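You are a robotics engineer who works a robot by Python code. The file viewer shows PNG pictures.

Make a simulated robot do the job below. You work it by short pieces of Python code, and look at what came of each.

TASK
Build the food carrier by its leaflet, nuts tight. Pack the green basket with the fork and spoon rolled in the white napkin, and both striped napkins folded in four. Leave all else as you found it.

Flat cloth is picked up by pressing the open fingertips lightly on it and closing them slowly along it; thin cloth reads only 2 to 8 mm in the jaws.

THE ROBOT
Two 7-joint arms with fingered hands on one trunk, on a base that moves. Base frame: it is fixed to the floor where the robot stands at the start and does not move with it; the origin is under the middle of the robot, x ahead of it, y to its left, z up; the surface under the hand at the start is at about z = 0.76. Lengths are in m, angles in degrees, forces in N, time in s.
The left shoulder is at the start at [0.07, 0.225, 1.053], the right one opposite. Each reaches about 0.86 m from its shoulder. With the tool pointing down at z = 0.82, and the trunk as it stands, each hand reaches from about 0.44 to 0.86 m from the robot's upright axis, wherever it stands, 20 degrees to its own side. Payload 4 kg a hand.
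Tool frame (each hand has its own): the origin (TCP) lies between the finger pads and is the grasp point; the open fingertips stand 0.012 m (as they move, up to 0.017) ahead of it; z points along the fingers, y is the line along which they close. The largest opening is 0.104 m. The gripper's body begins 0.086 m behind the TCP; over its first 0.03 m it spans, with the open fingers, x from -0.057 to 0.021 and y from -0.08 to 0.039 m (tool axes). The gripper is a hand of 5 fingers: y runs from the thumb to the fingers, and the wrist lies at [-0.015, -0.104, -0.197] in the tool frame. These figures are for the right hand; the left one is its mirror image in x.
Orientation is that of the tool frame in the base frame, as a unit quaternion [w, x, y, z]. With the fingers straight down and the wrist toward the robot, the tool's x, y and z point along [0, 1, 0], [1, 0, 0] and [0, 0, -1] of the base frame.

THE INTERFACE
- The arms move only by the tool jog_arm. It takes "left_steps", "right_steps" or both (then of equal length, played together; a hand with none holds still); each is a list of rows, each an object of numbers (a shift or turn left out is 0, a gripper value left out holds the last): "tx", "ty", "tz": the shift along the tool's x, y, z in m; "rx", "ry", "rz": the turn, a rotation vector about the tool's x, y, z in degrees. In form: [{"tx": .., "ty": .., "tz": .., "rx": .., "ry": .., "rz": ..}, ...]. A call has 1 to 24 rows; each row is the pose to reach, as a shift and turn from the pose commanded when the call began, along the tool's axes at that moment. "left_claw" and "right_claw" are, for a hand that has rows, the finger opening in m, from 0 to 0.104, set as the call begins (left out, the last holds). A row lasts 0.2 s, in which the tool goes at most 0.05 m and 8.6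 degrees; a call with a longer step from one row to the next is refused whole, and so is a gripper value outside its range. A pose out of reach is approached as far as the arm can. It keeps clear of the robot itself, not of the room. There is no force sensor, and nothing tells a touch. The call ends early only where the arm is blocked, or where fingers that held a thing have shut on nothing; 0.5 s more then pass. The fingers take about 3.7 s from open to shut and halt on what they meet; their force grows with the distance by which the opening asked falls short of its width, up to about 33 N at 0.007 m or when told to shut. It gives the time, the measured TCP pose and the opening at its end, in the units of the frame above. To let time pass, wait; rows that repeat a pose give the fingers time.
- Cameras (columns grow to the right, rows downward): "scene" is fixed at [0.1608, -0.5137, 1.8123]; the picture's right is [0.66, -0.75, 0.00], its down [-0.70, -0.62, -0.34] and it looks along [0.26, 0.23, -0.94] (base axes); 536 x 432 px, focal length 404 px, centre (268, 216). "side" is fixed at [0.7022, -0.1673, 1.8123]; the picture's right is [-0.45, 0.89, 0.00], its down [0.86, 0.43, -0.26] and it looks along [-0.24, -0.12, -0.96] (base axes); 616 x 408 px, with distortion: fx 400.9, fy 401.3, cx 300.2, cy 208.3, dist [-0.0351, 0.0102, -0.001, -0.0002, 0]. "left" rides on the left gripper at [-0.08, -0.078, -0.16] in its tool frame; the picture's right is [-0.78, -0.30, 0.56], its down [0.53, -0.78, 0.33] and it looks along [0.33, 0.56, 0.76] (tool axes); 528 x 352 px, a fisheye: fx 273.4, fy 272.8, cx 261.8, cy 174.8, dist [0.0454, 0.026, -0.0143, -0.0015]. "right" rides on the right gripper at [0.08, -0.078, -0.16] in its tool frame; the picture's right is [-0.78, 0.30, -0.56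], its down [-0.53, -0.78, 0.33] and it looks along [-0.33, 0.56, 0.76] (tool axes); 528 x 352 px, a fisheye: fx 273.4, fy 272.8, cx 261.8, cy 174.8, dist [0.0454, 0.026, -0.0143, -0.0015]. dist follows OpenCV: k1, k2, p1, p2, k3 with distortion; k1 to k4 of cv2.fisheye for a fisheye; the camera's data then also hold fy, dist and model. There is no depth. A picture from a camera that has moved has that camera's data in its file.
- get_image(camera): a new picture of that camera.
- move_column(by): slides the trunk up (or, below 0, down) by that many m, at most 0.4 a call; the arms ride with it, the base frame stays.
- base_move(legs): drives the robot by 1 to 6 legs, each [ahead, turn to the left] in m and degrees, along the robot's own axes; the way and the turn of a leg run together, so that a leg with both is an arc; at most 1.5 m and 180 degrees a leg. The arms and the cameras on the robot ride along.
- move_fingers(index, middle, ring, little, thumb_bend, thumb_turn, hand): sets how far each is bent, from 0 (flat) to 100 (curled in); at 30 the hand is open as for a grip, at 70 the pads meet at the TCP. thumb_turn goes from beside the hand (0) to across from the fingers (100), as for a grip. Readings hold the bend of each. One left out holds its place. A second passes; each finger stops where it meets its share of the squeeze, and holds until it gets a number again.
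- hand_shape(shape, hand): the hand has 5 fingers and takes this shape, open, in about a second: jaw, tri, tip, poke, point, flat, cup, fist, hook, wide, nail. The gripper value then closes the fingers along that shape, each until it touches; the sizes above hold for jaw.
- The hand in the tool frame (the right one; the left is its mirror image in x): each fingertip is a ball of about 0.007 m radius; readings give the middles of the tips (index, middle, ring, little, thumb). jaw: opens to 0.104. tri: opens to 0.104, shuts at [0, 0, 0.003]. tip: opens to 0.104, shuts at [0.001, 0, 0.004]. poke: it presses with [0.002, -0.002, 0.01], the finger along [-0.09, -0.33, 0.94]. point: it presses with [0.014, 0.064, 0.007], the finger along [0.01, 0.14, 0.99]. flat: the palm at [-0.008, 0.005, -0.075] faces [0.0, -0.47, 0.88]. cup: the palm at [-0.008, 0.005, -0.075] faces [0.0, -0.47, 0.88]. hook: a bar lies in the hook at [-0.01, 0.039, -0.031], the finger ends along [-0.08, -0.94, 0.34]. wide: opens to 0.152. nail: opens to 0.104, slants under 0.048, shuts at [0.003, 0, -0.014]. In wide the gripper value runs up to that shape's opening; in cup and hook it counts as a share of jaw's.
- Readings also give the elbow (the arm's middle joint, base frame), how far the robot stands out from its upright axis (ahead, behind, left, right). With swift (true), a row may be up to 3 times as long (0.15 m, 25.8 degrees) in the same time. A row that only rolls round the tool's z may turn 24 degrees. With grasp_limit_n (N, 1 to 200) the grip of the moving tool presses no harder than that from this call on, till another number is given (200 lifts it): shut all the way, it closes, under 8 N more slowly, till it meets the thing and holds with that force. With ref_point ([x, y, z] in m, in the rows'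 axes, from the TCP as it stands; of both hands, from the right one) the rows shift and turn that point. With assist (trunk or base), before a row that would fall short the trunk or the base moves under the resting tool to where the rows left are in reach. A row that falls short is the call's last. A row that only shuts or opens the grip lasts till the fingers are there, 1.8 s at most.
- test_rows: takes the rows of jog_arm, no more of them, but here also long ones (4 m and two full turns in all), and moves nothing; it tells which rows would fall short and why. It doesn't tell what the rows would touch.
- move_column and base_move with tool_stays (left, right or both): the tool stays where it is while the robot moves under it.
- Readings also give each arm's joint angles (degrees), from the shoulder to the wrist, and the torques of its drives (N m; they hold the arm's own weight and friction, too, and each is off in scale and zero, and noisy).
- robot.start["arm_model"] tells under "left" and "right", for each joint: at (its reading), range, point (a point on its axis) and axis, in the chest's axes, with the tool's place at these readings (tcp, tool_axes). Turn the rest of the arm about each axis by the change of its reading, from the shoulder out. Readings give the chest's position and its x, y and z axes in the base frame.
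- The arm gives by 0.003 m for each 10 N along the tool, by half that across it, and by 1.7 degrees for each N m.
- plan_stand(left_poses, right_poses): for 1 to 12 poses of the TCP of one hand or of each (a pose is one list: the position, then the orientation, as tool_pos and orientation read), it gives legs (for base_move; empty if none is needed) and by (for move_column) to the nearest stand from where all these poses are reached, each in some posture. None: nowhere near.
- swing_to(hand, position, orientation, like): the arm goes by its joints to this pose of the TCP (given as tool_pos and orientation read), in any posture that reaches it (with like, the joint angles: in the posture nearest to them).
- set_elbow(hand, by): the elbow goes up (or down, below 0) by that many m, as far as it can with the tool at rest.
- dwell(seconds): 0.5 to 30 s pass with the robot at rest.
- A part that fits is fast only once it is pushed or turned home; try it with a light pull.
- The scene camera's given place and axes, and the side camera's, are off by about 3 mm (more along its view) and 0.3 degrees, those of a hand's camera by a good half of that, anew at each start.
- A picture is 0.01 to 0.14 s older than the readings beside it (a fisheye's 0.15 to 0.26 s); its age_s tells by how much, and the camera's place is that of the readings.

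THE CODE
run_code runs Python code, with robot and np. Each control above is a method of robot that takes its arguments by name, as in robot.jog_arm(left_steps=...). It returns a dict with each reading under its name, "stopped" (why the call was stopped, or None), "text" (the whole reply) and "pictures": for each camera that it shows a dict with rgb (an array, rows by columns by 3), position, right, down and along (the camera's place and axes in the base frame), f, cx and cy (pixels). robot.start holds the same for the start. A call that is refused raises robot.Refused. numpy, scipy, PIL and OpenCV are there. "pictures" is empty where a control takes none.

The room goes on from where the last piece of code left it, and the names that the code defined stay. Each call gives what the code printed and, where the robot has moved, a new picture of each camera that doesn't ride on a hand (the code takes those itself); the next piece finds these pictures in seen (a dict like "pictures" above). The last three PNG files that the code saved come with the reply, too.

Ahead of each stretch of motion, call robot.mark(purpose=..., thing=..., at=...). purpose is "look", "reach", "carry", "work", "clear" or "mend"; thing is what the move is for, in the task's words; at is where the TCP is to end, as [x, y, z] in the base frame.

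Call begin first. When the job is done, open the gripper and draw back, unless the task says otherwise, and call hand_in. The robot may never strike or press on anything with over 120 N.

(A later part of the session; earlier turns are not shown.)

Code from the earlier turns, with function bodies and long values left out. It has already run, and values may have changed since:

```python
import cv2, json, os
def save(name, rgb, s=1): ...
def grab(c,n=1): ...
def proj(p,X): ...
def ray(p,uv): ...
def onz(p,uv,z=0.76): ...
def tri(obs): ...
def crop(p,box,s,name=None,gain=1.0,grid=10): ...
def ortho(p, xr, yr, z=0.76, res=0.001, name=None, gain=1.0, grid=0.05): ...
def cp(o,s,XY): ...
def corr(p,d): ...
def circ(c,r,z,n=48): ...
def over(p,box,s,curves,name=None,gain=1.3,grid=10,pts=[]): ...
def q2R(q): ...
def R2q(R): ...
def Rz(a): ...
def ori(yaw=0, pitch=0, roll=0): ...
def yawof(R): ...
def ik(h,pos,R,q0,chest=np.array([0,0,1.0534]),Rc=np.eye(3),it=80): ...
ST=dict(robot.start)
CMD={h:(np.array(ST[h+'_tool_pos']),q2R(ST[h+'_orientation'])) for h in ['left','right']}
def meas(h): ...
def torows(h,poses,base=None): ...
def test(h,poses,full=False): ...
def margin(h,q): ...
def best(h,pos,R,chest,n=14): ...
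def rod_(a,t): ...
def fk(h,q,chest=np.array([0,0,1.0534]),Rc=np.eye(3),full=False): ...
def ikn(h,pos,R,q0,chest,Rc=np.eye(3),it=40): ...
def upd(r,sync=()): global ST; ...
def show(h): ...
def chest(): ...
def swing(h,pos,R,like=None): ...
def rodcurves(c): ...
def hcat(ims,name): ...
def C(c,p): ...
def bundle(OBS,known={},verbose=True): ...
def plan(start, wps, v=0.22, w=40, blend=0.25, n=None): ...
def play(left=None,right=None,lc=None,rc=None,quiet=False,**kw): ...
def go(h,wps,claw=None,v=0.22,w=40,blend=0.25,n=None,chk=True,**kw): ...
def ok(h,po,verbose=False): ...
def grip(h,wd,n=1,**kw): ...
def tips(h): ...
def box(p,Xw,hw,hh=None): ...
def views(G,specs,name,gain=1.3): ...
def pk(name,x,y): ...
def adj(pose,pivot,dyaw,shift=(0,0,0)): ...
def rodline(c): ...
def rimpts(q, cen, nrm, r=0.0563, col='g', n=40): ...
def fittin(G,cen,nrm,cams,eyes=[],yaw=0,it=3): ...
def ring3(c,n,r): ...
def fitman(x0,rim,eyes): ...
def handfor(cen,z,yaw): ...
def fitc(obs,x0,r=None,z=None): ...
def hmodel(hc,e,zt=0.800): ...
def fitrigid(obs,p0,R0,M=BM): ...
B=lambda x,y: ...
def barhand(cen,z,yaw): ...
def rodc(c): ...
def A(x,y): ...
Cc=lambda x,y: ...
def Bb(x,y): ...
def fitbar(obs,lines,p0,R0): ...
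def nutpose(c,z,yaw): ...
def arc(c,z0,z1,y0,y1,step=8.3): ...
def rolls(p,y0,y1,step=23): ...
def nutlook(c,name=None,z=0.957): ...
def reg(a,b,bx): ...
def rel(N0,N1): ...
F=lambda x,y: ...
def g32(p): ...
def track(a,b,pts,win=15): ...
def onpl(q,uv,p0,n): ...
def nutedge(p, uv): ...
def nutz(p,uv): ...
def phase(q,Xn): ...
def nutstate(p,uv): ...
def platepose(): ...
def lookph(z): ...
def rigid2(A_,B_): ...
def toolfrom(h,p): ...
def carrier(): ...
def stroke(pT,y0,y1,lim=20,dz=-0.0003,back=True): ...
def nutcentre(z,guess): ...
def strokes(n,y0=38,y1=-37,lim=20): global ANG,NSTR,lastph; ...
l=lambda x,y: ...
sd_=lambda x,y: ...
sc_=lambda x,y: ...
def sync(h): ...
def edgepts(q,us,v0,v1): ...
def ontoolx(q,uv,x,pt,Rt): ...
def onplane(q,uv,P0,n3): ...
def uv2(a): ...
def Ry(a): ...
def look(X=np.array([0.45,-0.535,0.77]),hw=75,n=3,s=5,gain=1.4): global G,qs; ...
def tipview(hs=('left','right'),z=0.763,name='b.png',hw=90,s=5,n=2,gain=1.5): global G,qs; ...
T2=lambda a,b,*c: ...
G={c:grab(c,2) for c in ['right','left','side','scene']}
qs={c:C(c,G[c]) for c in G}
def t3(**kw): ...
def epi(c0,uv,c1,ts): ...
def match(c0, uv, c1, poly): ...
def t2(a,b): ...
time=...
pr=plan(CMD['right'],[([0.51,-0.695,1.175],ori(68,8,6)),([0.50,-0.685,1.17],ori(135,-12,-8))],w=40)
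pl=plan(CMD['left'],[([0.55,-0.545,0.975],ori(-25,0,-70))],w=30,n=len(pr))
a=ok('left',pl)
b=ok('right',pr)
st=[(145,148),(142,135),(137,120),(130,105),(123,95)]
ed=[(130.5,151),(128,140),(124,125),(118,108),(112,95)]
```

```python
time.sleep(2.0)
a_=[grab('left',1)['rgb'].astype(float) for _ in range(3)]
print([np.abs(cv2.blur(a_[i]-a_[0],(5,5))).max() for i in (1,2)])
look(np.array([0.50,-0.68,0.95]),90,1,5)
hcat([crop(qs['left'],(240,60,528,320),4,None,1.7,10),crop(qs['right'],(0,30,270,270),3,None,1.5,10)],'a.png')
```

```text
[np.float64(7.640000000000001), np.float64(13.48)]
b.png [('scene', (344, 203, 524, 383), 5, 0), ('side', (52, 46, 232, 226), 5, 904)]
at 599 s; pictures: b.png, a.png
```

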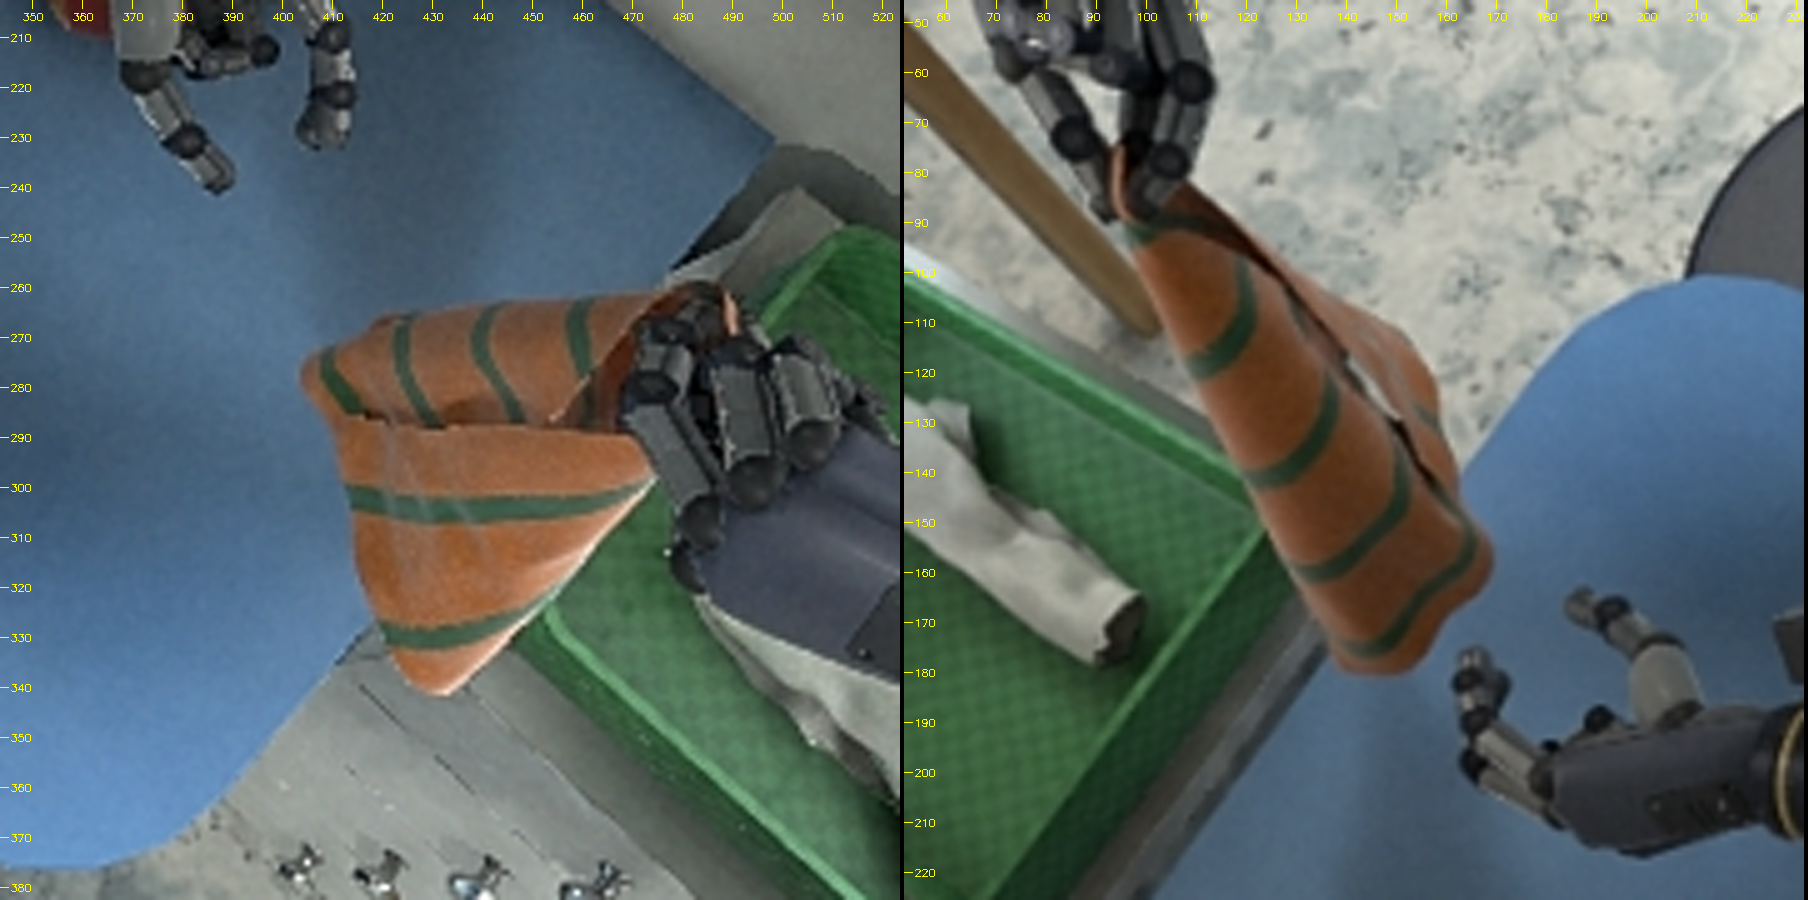

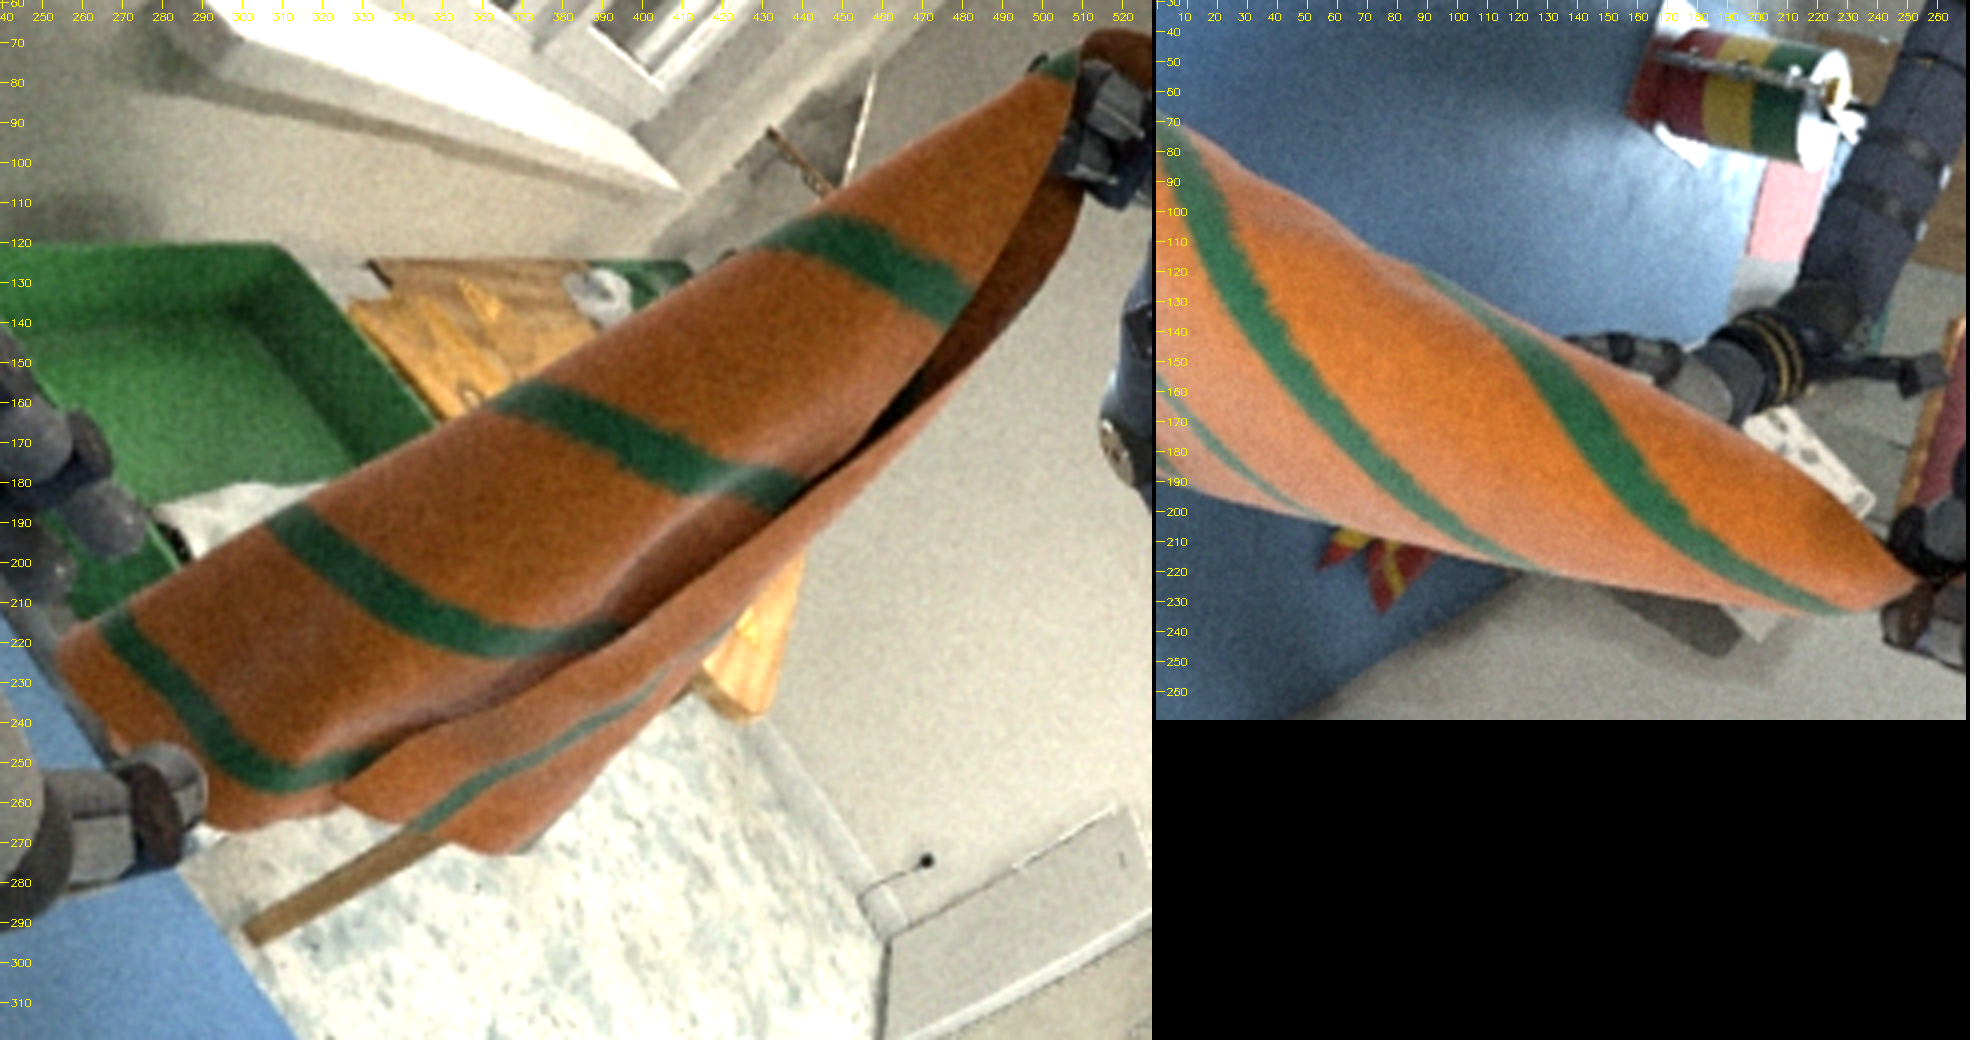

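```python
print('P',t3(left=(324,258),scene=(411,286)))
print('s1',t3(left=(345,266),scene=(413,301)))
print('s2',t3(left=(372,272),scene=(420,328)))
print('Rfold',t3(left=(296,266),scene=(404,278)),t3(left=(296,266),side=(169,159)))
print('Rfold2',t3(left=(254,223),side=(141,179)))
st=[(413,301),(425,304),(440,304),(460,302),(474,299)]
for uv in [(355,258),(380,244),(400,232)]: print(uv,match('left',uv,'scene',st))
ed=[(411,286),(425,288),(440,288),(455,288),(470,290)]
for uv in [(335,248),(355,239),(380,225),(410,203)]: print(uv,match('left',uv,'scene',ed))
s5=[(409,273),(410,279),(415,285)]
for uv in [(300,252),(315,253),(330,249)]: print('s5',uv,match('left',uv,'scene',s5))
s4=[(424,267),(424,276),(427,284),(431,288)]
for uv in [(350,218),(370,221),(390,217)]: print('s4',uv,match('left',uv,'scene',s4))
```

```text
P ([0.49, -0.64, 0.924], [0.32, 0.16])
s1 ([0.466, -0.662, 0.924], [0.06, 0.03])
s2 ([0.429, -0.706, 0.921], [0.0, 0.0])
Rfold ([0.503, -0.621, 0.902], [0.07, 0.03]) ([0.508, -0.614, 0.907], [4.42, 1.91])
Rfold2 ([0.578, -0.686, 0.83], [1.23, 0.69])
(355, 258) (array([ 0.4661, -0.6688,  0.9367]), 0.03, array([417.9, 302.2]))
(380, 244) (array([ 0.4624, -0.677 ,  0.9683]), 0.03, array([425.5, 304. ]))
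(400, 232) (array([ 0.4605, -0.6803,  0.9943]), 0.05, array([431.1, 304. ]))
(335, 248) (array([ 0.4919, -0.6486,  0.9374]), 0.02, array([416.9, 286.8]))
(355, 239) (array([ 0.4874, -0.6519,  0.9617]), 0.09, array([421. , 287.4]))
(380, 225) (array([ 0.4836, -0.6574,  0.9912]), 0.15, array([427.3, 288. ]))
(410, 203) (array([ 0.4824, -0.6658,  1.0271]), 0.02, array([437.5, 288. ]))
s5 (300, 252) (array([ 0.5127, -0.6212,  0.9185]), 0.01, array([409.1, 273.3]))
s5 (315, 253) (array([ 0.5026, -0.6252,  0.9301]), 0.01, array([409.6, 276.8]))
s5 (330, 249) (array([ 0.4986, -0.6175,  0.9532]), 0.01, array([409.1, 273.6]))
s4 (350, 218) (array([ 0.5096, -0.6364,  0.9808]), 0.0, array([424. , 272.8]))
s4 (370, 221) (array([ 0.4921, -0.6637,  0.9824]), 0.0, array([430.7, 287.7]))
s4 (390, 217) (array([ 0.4873, -0.6415,  1.0111]), 0.0, array([425.3, 279.5]))
at 599 s; pictures: none, as the robot has not moved
```

```python
look(np.array([0.50,-0.68,0.95]),90,4,5)
edL=[(324,258),(335,248),(355,239),(380,225),(410,203),(440,180),(460,166),(480,150),(497,130),(508,112)]
for uv in [(437,288),(445,288),(453,288),(461,289),(469,290)]: print('Pedge',uv,match('scene',uv,'left',edL))
eR=[(508,85),(500,103),(490,120),(478,140),(466,156),(452,172)]
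for uv in [(475,262),(468,269),(462,278),(456,284)]: print('Redge',uv,match('scene',uv,'left',eR))
print('tipsR',np.round(tips('right'),3))
hcat([crop(qs['left'],(400,55,528,220),6,None,2.0,10),crop(qs['scene'],(430,250,500,320),10,None,1.7,10)],'a.png')
crop(qs['side'],(85,60,165,150),11,'b.png',2.0,10);
```

```text
b.png [('scene', (344, 203, 524, 383), 5, 0), ('side', (52, 46, 232, 226), 5, 904)]
Pedge (437, 288) (array([ 0.4825, -0.6655,  1.0253]), 0.04, array([408.5, 204.1]))
Pedge (445, 288) (array([ 0.4814, -0.6715,  1.0525]), 0.08, array([431.4, 186.6]))
Pedge (453, 288) (array([ 0.4793, -0.6765,  1.0801]), 0.02, array([455.3, 169.3]))
Pedge (461, 289) (array([ 0.4773, -0.6829,  1.1025]), 0.01, array([474.2, 154.6]))
Pedge (469, 290) (array([ 0.4773, -0.69  ,  1.1194]), 0.08, array([486.6, 142.2]))
Redge (475, 262) (array([ 0.5043, -0.6623,  1.1614]), 0.05, array([506.5,  88.4]))
Redge (468, 269) (array([ 0.4968, -0.6645,  1.141 ]), 0.08, array([495.1, 111.4]))
Redge (462, 278) (array([ 0.4884, -0.6706,  1.1169]), 0.09, array([480. , 136.6]))
Redge (456, 284) (array([ 0.4827, -0.6735,  1.0943]), 0.01, array([464.8, 157.4]))
tipsR [[ 0.498 -0.686  1.162]
 [ 0.503 -0.677  1.173]
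 [ 0.466 -0.715  1.225]
 [ 0.469 -0.715  1.238]
 [ 0.507 -0.687  1.171]]
at 599 s; pictures: a.png, b.png
```

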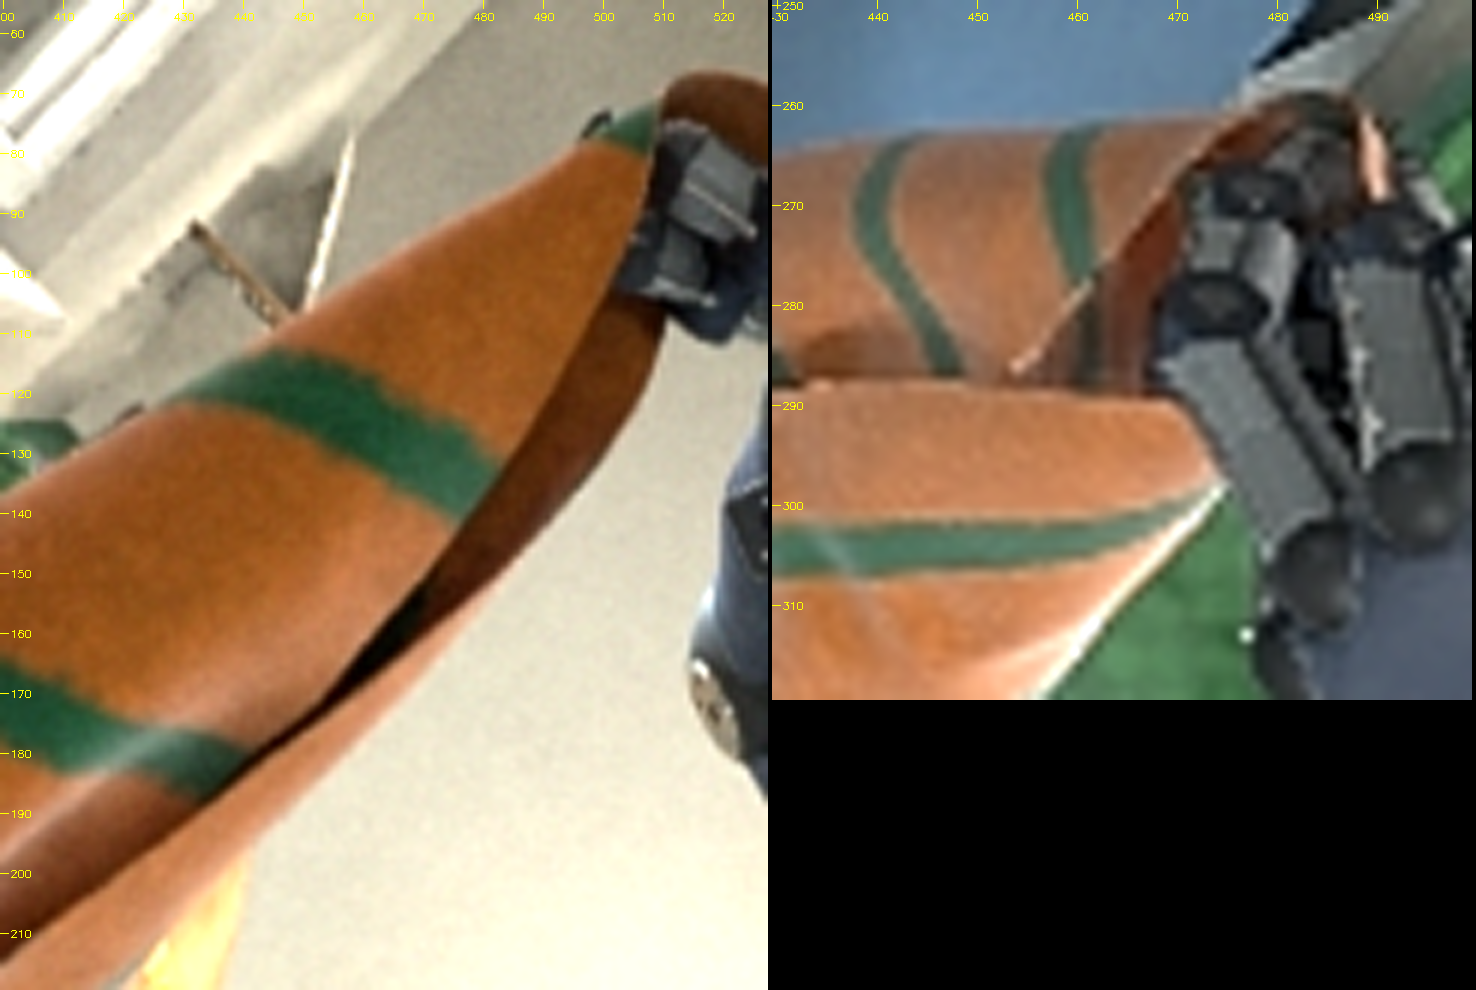

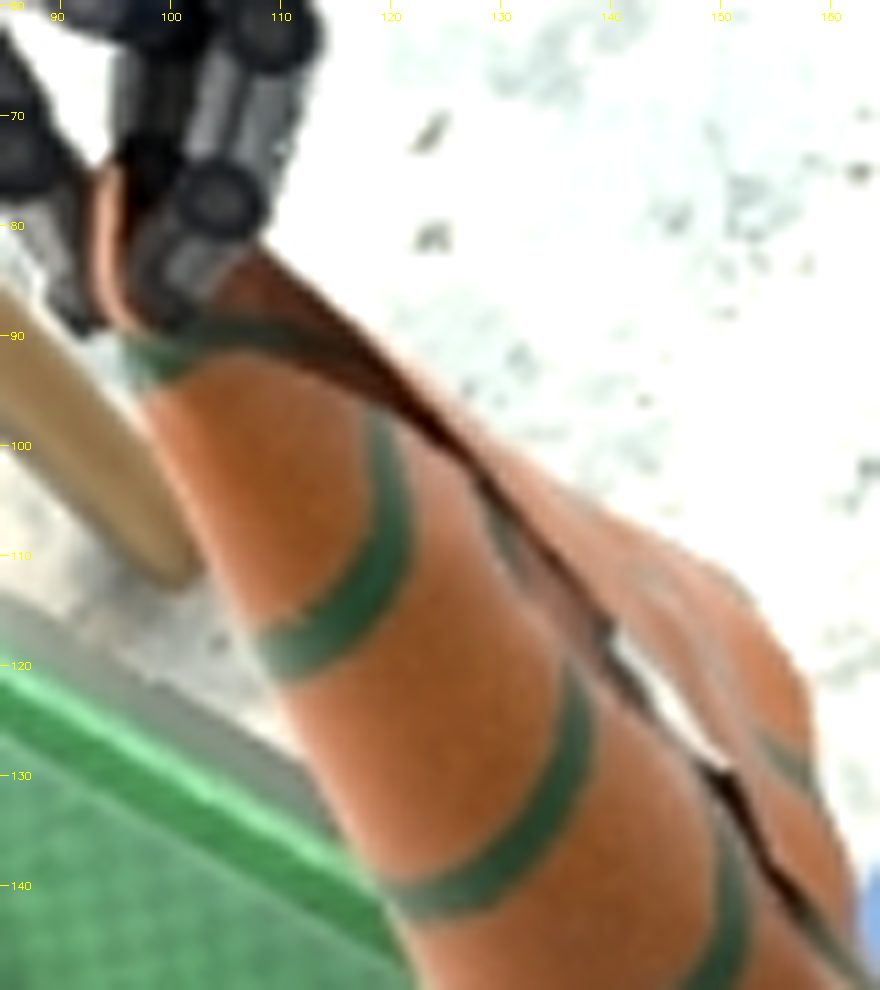

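```python
def fromball(b,yaw,roll=-80,half=0.017):
    R=ori(yaw,0,roll); return (np.array(b)-half*R[:,1]-0.004*R[:,2],R)
for y0 in (35,25,15):
    wps=[fromball([0.50,-0.575,1.07],y0/2-5,-76),fromball([0.462,-0.640,1.118],y0),fromball([0.482,-0.679,1.118],y0)+(0.08,),fromball([0.488,-0.703,1.116],y0)+(0.08,)]
    dn=[fromball([0.483,-0.692,1.05],10),fromball([0.478,-0.676,0.99],-8),fromball([0.478,-0.662,0.945],-20,-75)]
    print(y0,ok('left',plan(CMD['left'],wps)),ok('left',plan(CMD['left'],wps+dn)))
print([np.round(w[0],3) for w in wps+dn])
print(np.round(ST['left_fingertips'],4))
```

```text
left hand would fall short: row 8, 9, 10, 11, 12, 13, 14 (row 8: joint 4 at its end (1 is at the shoulder); short by 0.032 m and 8.0 degrees; another posture of the arm reaches the last pose; with assist the robot looks for a place from which the rows are in reach)
left hand would fall short: row 7, 8, 9, 10, 11, 12, 13 (row 7: joint 4 at its end (1 is at the shoulder); short by 0.006 m and 1.0 degrees; another posture of the arm reaches the last pose; with assist the robot looks for a place from which the rows are in reach)
35 False False
left hand would fall short: row 7, 8, 9, 10 (row 7: joint 4 at its end (1 is at the shoulder); short by 0.029 m and 5.0 degrees; another posture of the arm reaches the last pose; with assist the robot looks for a place from which the rows are in reach)
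left hand would fall short: row 7, 8, 9, 10 (row 7: joint 4 at its end (1 is at the shoulder); short by 0.027 m and 5.0 degrees; another posture of the arm reaches the last pose; with assist the robot looks for a place from which the rows are in reach)
25 False False
left hand would fall short: row 7 (row 7: joint 4 at its end (1 is at the shoulder); short by 0.005 m and 1.0 degrees; another posture of the arm reaches the last pose; with assist the robot looks for a place from which the rows are in reach)
left hand would fall short: row 7 (row 7: joint 4, 5 at its end (1 is at the shoulder); short by 0.008 m and 1.0 degrees; another posture of the arm reaches the last pose; with assist the robot looks for a place from which the rows are in reach)
15 False False
[array([ 0.483, -0.572,  1.071]), array([ 0.445, -0.641,  1.119]), array([ 0.465, -0.68 ,  1.119]), array([ 0.471, -0.704,  1.117]), array([ 0.466, -0.691,  1.051]), array([ 0.462, -0.67 ,  0.991]), array([ 0.463, -0.653,  0.946])]
[[-0.0092  0.0243  0.0037]
 [ 0.0083  0.0248  0.0045]
 [ 0.0248 -0.0064 -0.0556]
 [ 0.0368 -0.0081 -0.0626]
 [-0.0002 -0.0263  0.0027]]
at 599 s; pictures: scene, side
```

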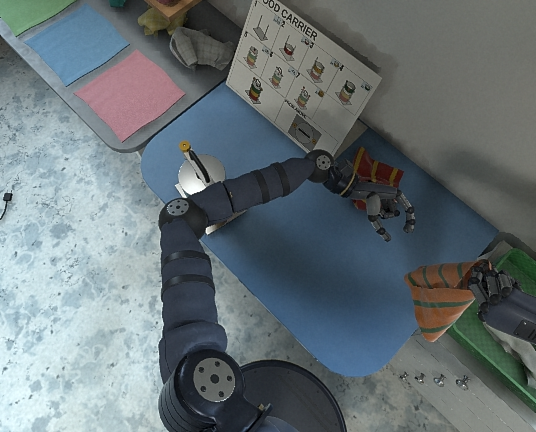

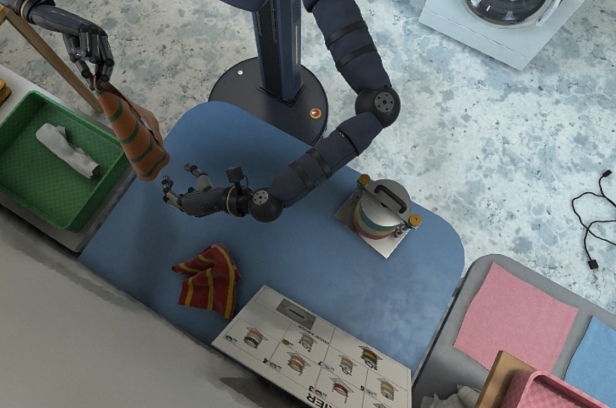

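```python
c0=np.array([0.499,-0.6846,0]); sh=np.array([0.06,0.01,0]); th=-25
def TT(w): return (Rz(th)@(np.array(w[0])-c0)+c0+sh,Rz(th)@w[1])+tuple(w[2:])
y0=32
wps=[TT(w) for w in [fromball([0.452,-0.62,1.118],y0),fromball([0.482,-0.679,1.118],y0)+(0.08,),fromball([0.488,-0.703,1.116],y0)+(0.08,)]]
dn=[TT(w) for w in [fromball([0.483,-0.692,1.05],12),fromball([0.478,-0.676,0.99],0),fromball([0.478,-0.662,0.945],-10,-75)]]
mid=([0.53,-0.545,1.06],ori(-8,0,-76))
print(ok('left',plan(CMD['left'],[mid]+wps+dn)),[np.round(w[0],3) for w in wps+dn])
pr=plan(CMD['right'],[TT(CMD['right'])],w=14)
pl=plan(CMD['left'],[mid,wps[0]],n=len(pr))
a=ok('left',pl); b=ok('right',pr); print(len(pl),len(pr),a,b)
if a and b:
    robot.mark(purpose='reach',thing='edge of the orange striped napkin',at=np.round(wps[0][0],3).tolist())
    play(left=pl,right=pr,lc=0.022)
    print(ST['right_elbow'],ST['left_elbow'])
    time.sleep(3.0)
    look(np.array([0.55,-0.67,1.05]),90,1,5)
```

```text
True [array([ 0.526, -0.594,  1.119]), array([ 0.529, -0.661,  1.119]), array([ 0.524, -0.685,  1.117]), array([ 0.526, -0.667,  1.051]), array([ 0.53 , -0.647,  0.991]), array([ 0.538, -0.632,  0.946])]
11 11 True True
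left t=601.8 [ 0.5264 -0.5939  1.1193] yaw 7.1 z [ 0.122 -0.978 -0.17 ] err mm [0.  0.5 0.6] deg [-0.2 -0.3  0. ] w 0.0221 q [124, 67, -137, 124, 136, 15, 43] stop None
right t=601.8 [ 0.5589 -0.6749  1.1697] yaw 102.9 z [ 0.845  0.192 -0.5  ] err mm [-0.8  0.5 -0.3] deg [-0.2 -0.1 -0.1] w 0.0 q [111, 32, -96, 105, 80, -28, -40] stop None
[0.288, -1.093, 1.273] [0.217, -0.179, 1.238]
b.png [('scene', (356, 171, 536, 351), 5, 0), ('side', (25, 46, 205, 226), 5, 904)]
at 605 s; pictures: scene, side, a.png, b.png
```

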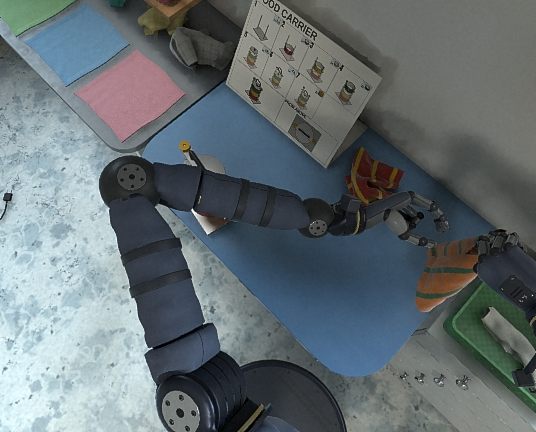

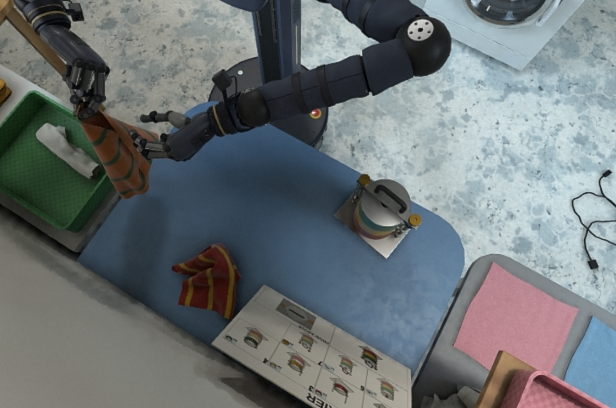

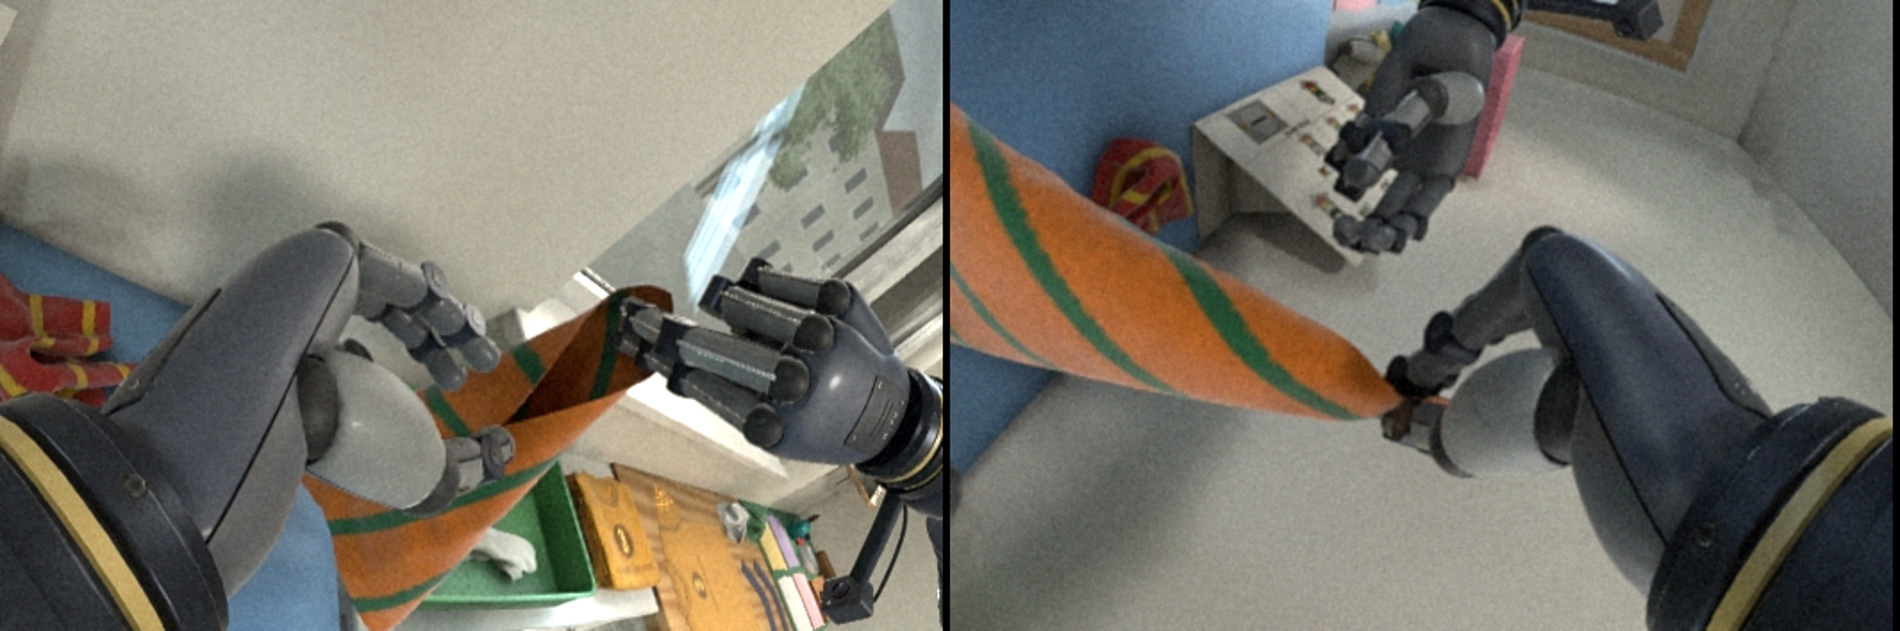

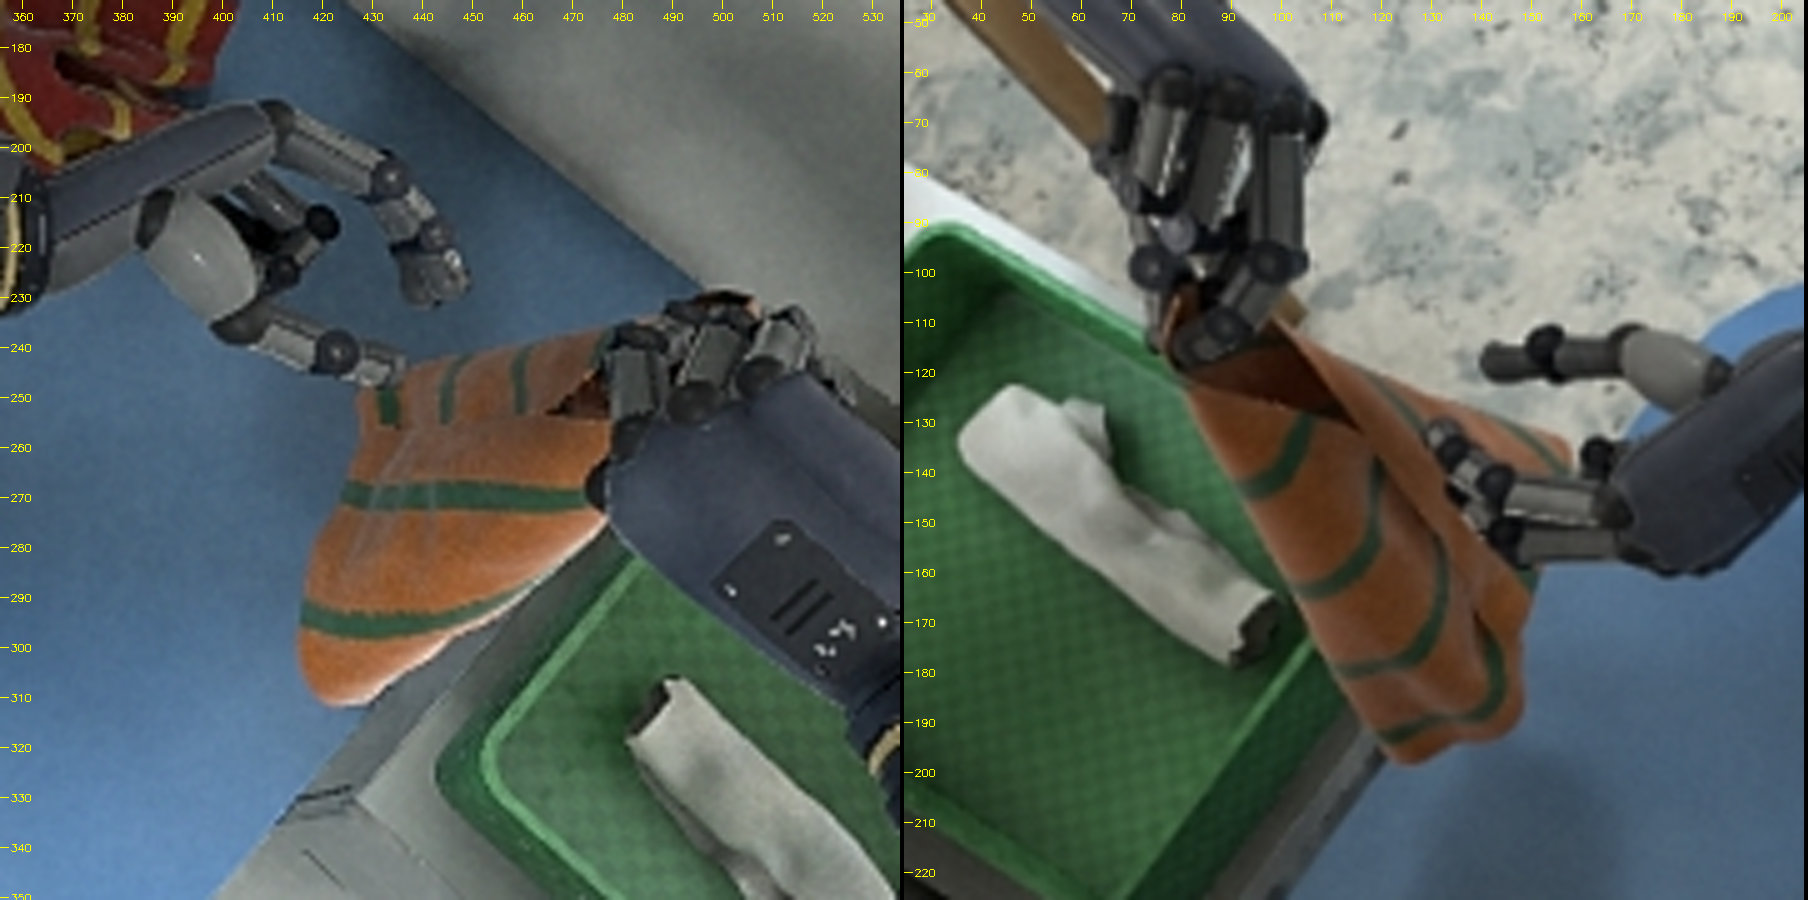

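```python
look(np.array([0.55,-0.67,1.05]),90,3,5)
PE=np.array([TT((p,np.eye(3)))[0] for p in [(0.49,-0.64,0.924),(0.4874,-0.652,0.962),(0.4836,-0.6574,0.991),(0.4825,-0.6655,1.025),(0.4793,-0.6765,1.08),(0.4773,-0.683,1.1025),(0.4773,-0.69,1.119)]])
RE=np.array([TT((p,np.eye(3)))[0] for p in [(0.5043,-0.6623,1.1614),(0.4968,-0.6645,1.141),(0.4884,-0.6706,1.117),(0.4827,-0.6735,1.094)]])
print(np.round(PE,3),np.round(RE,3))
views(G,[('left',PE[5],70,6,[PE,RE]),('side',PE[4],45,10,[PE,RE])],'a.png',gain=1.9)
views(G,[('scene',PE[4],45,10,[PE,RE]),('right',PE[4],110,4,[PE,RE])],'b.png',gain=1.6)
```

```text
b.png [('scene', (356, 171, 536, 351), 5, 0), ('side', (25, 46, 205, 226), 5, 904)]
[[ 0.57  -0.63   0.924]
 [ 0.562 -0.64   0.962]
 [ 0.557 -0.643  0.991]
 [ 0.552 -0.65   1.025]
 [ 0.545 -0.659  1.08 ]
 [ 0.54  -0.664  1.102]
 [ 0.537 -0.67   1.119]] [[ 0.573 -0.657  1.161]
 [ 0.566 -0.655  1.141]
 [ 0.555 -0.657  1.117]
 [ 0.549 -0.658  1.094]]
a.png [('left', (233, 164, 373, 304), 6, 0), ('side', (70, 85, 160, 175), 10, 844)]
b.png [('scene', (419, 210, 509, 300), 10, 0), ('right', (42, 50, 262, 270), 4, 904)]
at 605 s; pictures: a.png, b.png
```

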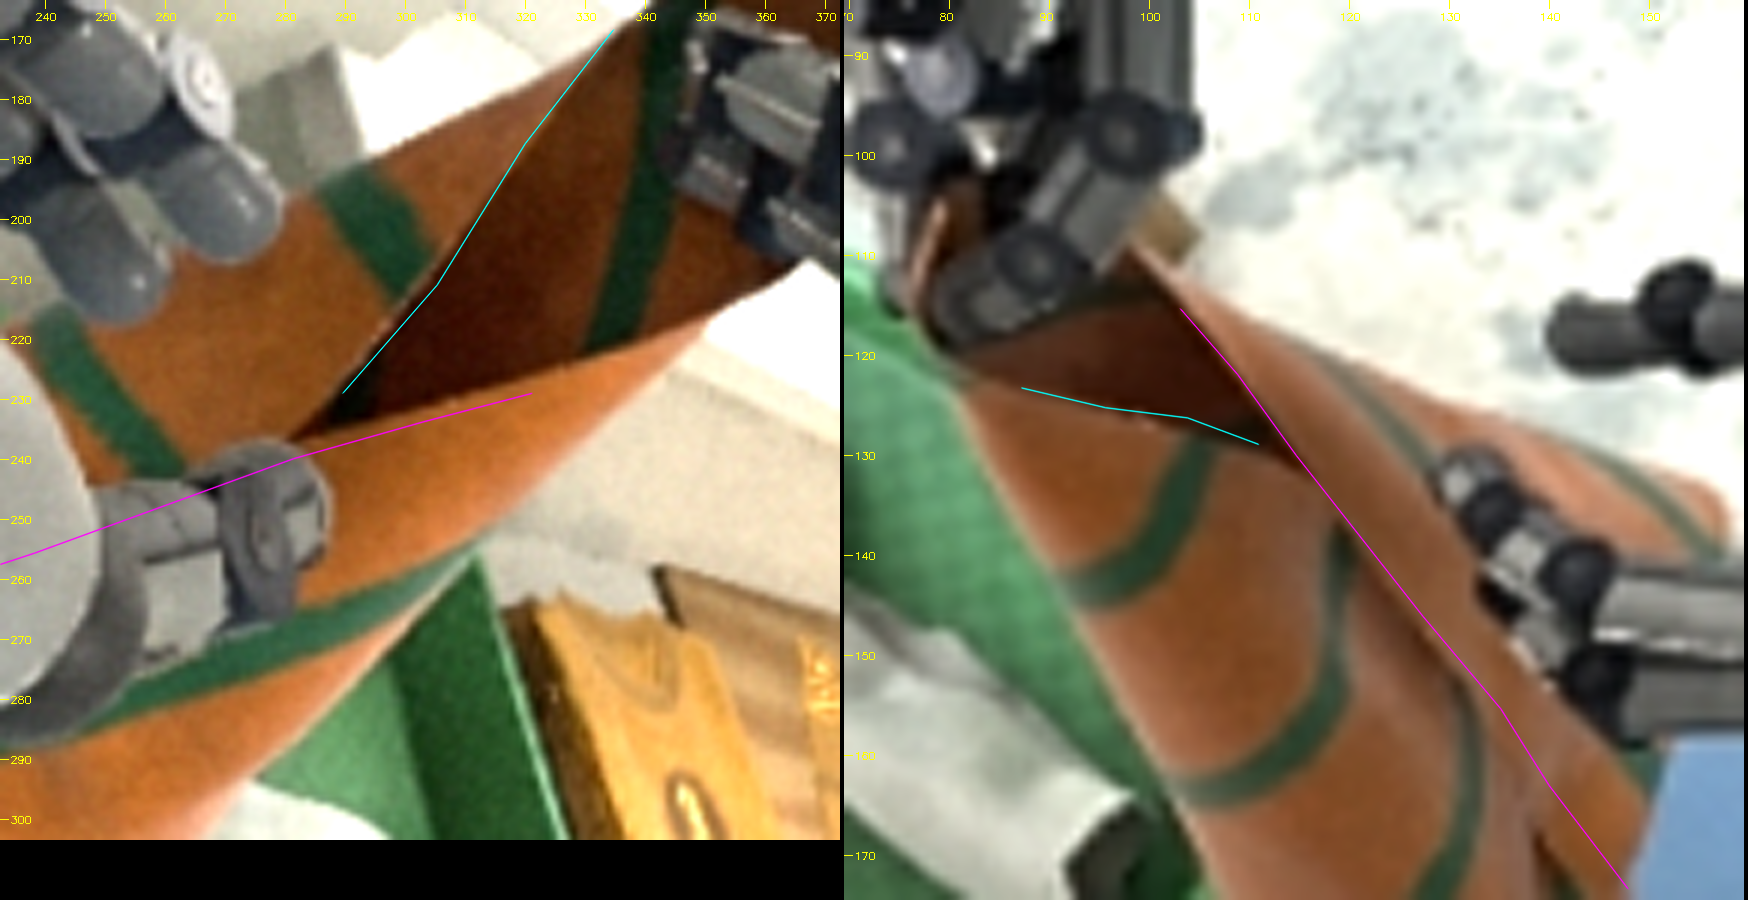

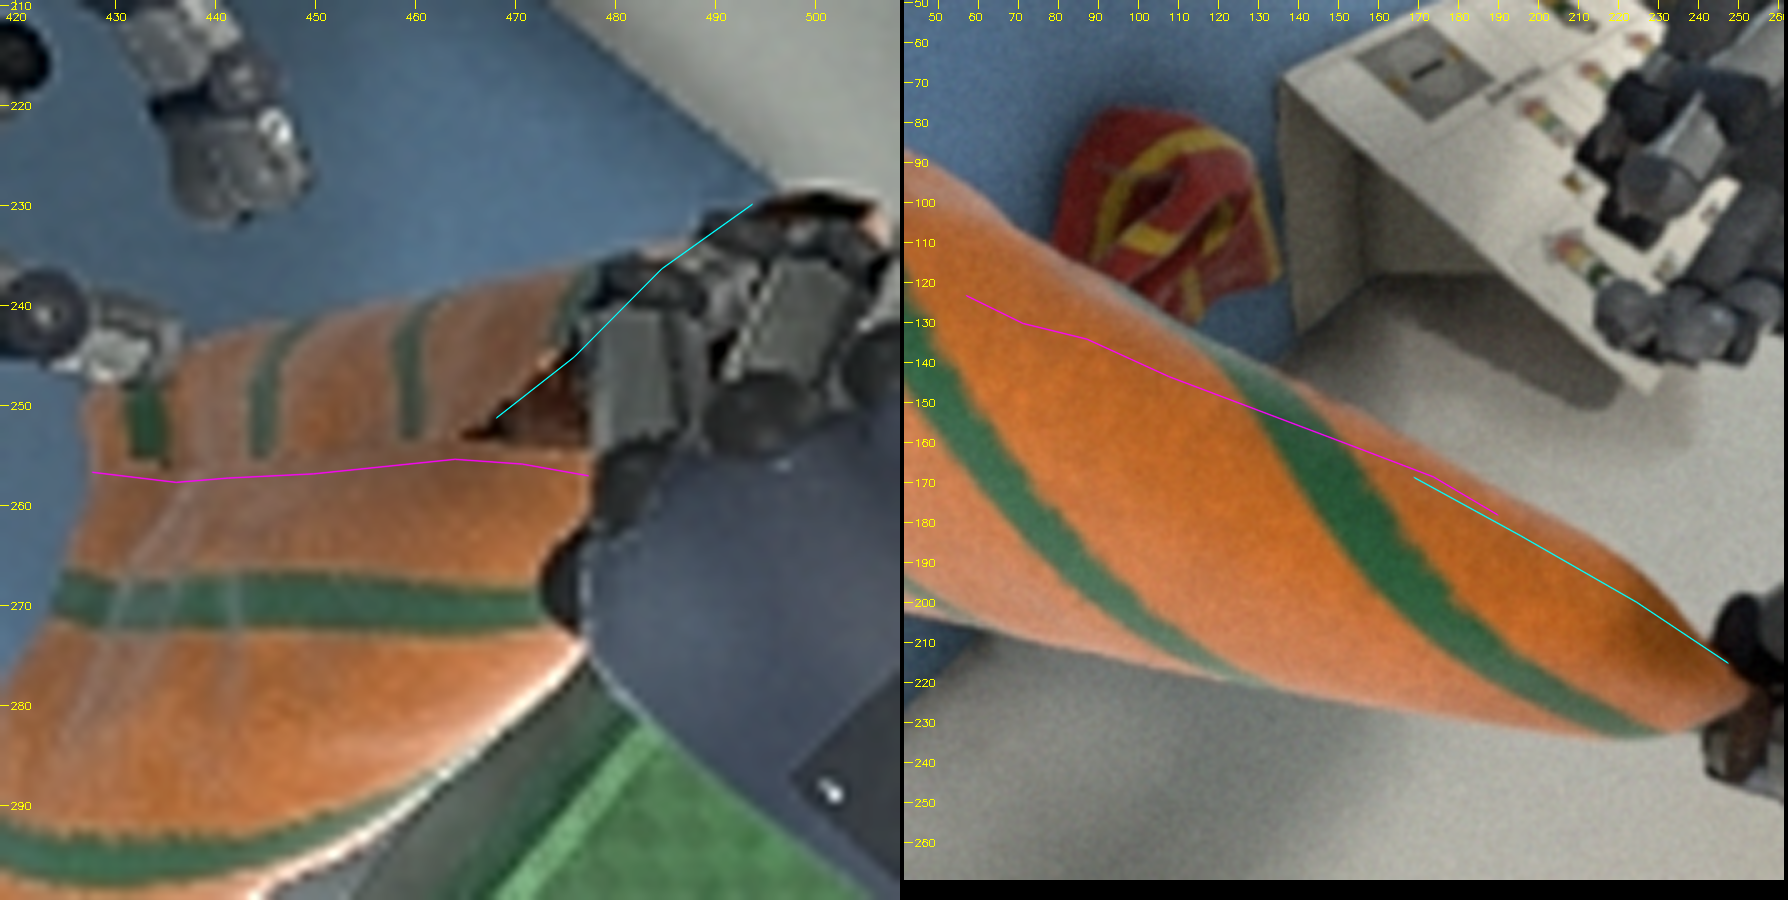

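```python
w1=fromball([0.5495,-0.660,1.127],7,half=0.018); w2=fromball([0.546,-0.688,1.125],4,half=0.018)
robot.mark(purpose='reach',thing='edge of the orange striped napkin',at=np.round(w2[0],3).tolist())
go('left',[w1+(0.1,),w2+(0.06,)])
look(np.array([0.55,-0.67,1.08]),50,2,9)
```

```text
left t=606.5 [ 0.5282 -0.6845  1.1261] yaw 4.0 z [ 0.068 -0.983 -0.172] err mm [0.4 0.8 0.4] deg [-0.1 -0.2 -0. ] w 0.0221 q [123, 49, -135, 122, 146, 26, 42] stop None
b.png [('scene', (421, 207, 521, 307), 9, 0), ('side', (59, 80, 159, 180), 9, 904)]
at 609 s; pictures: scene, side, a.png, b.png
```

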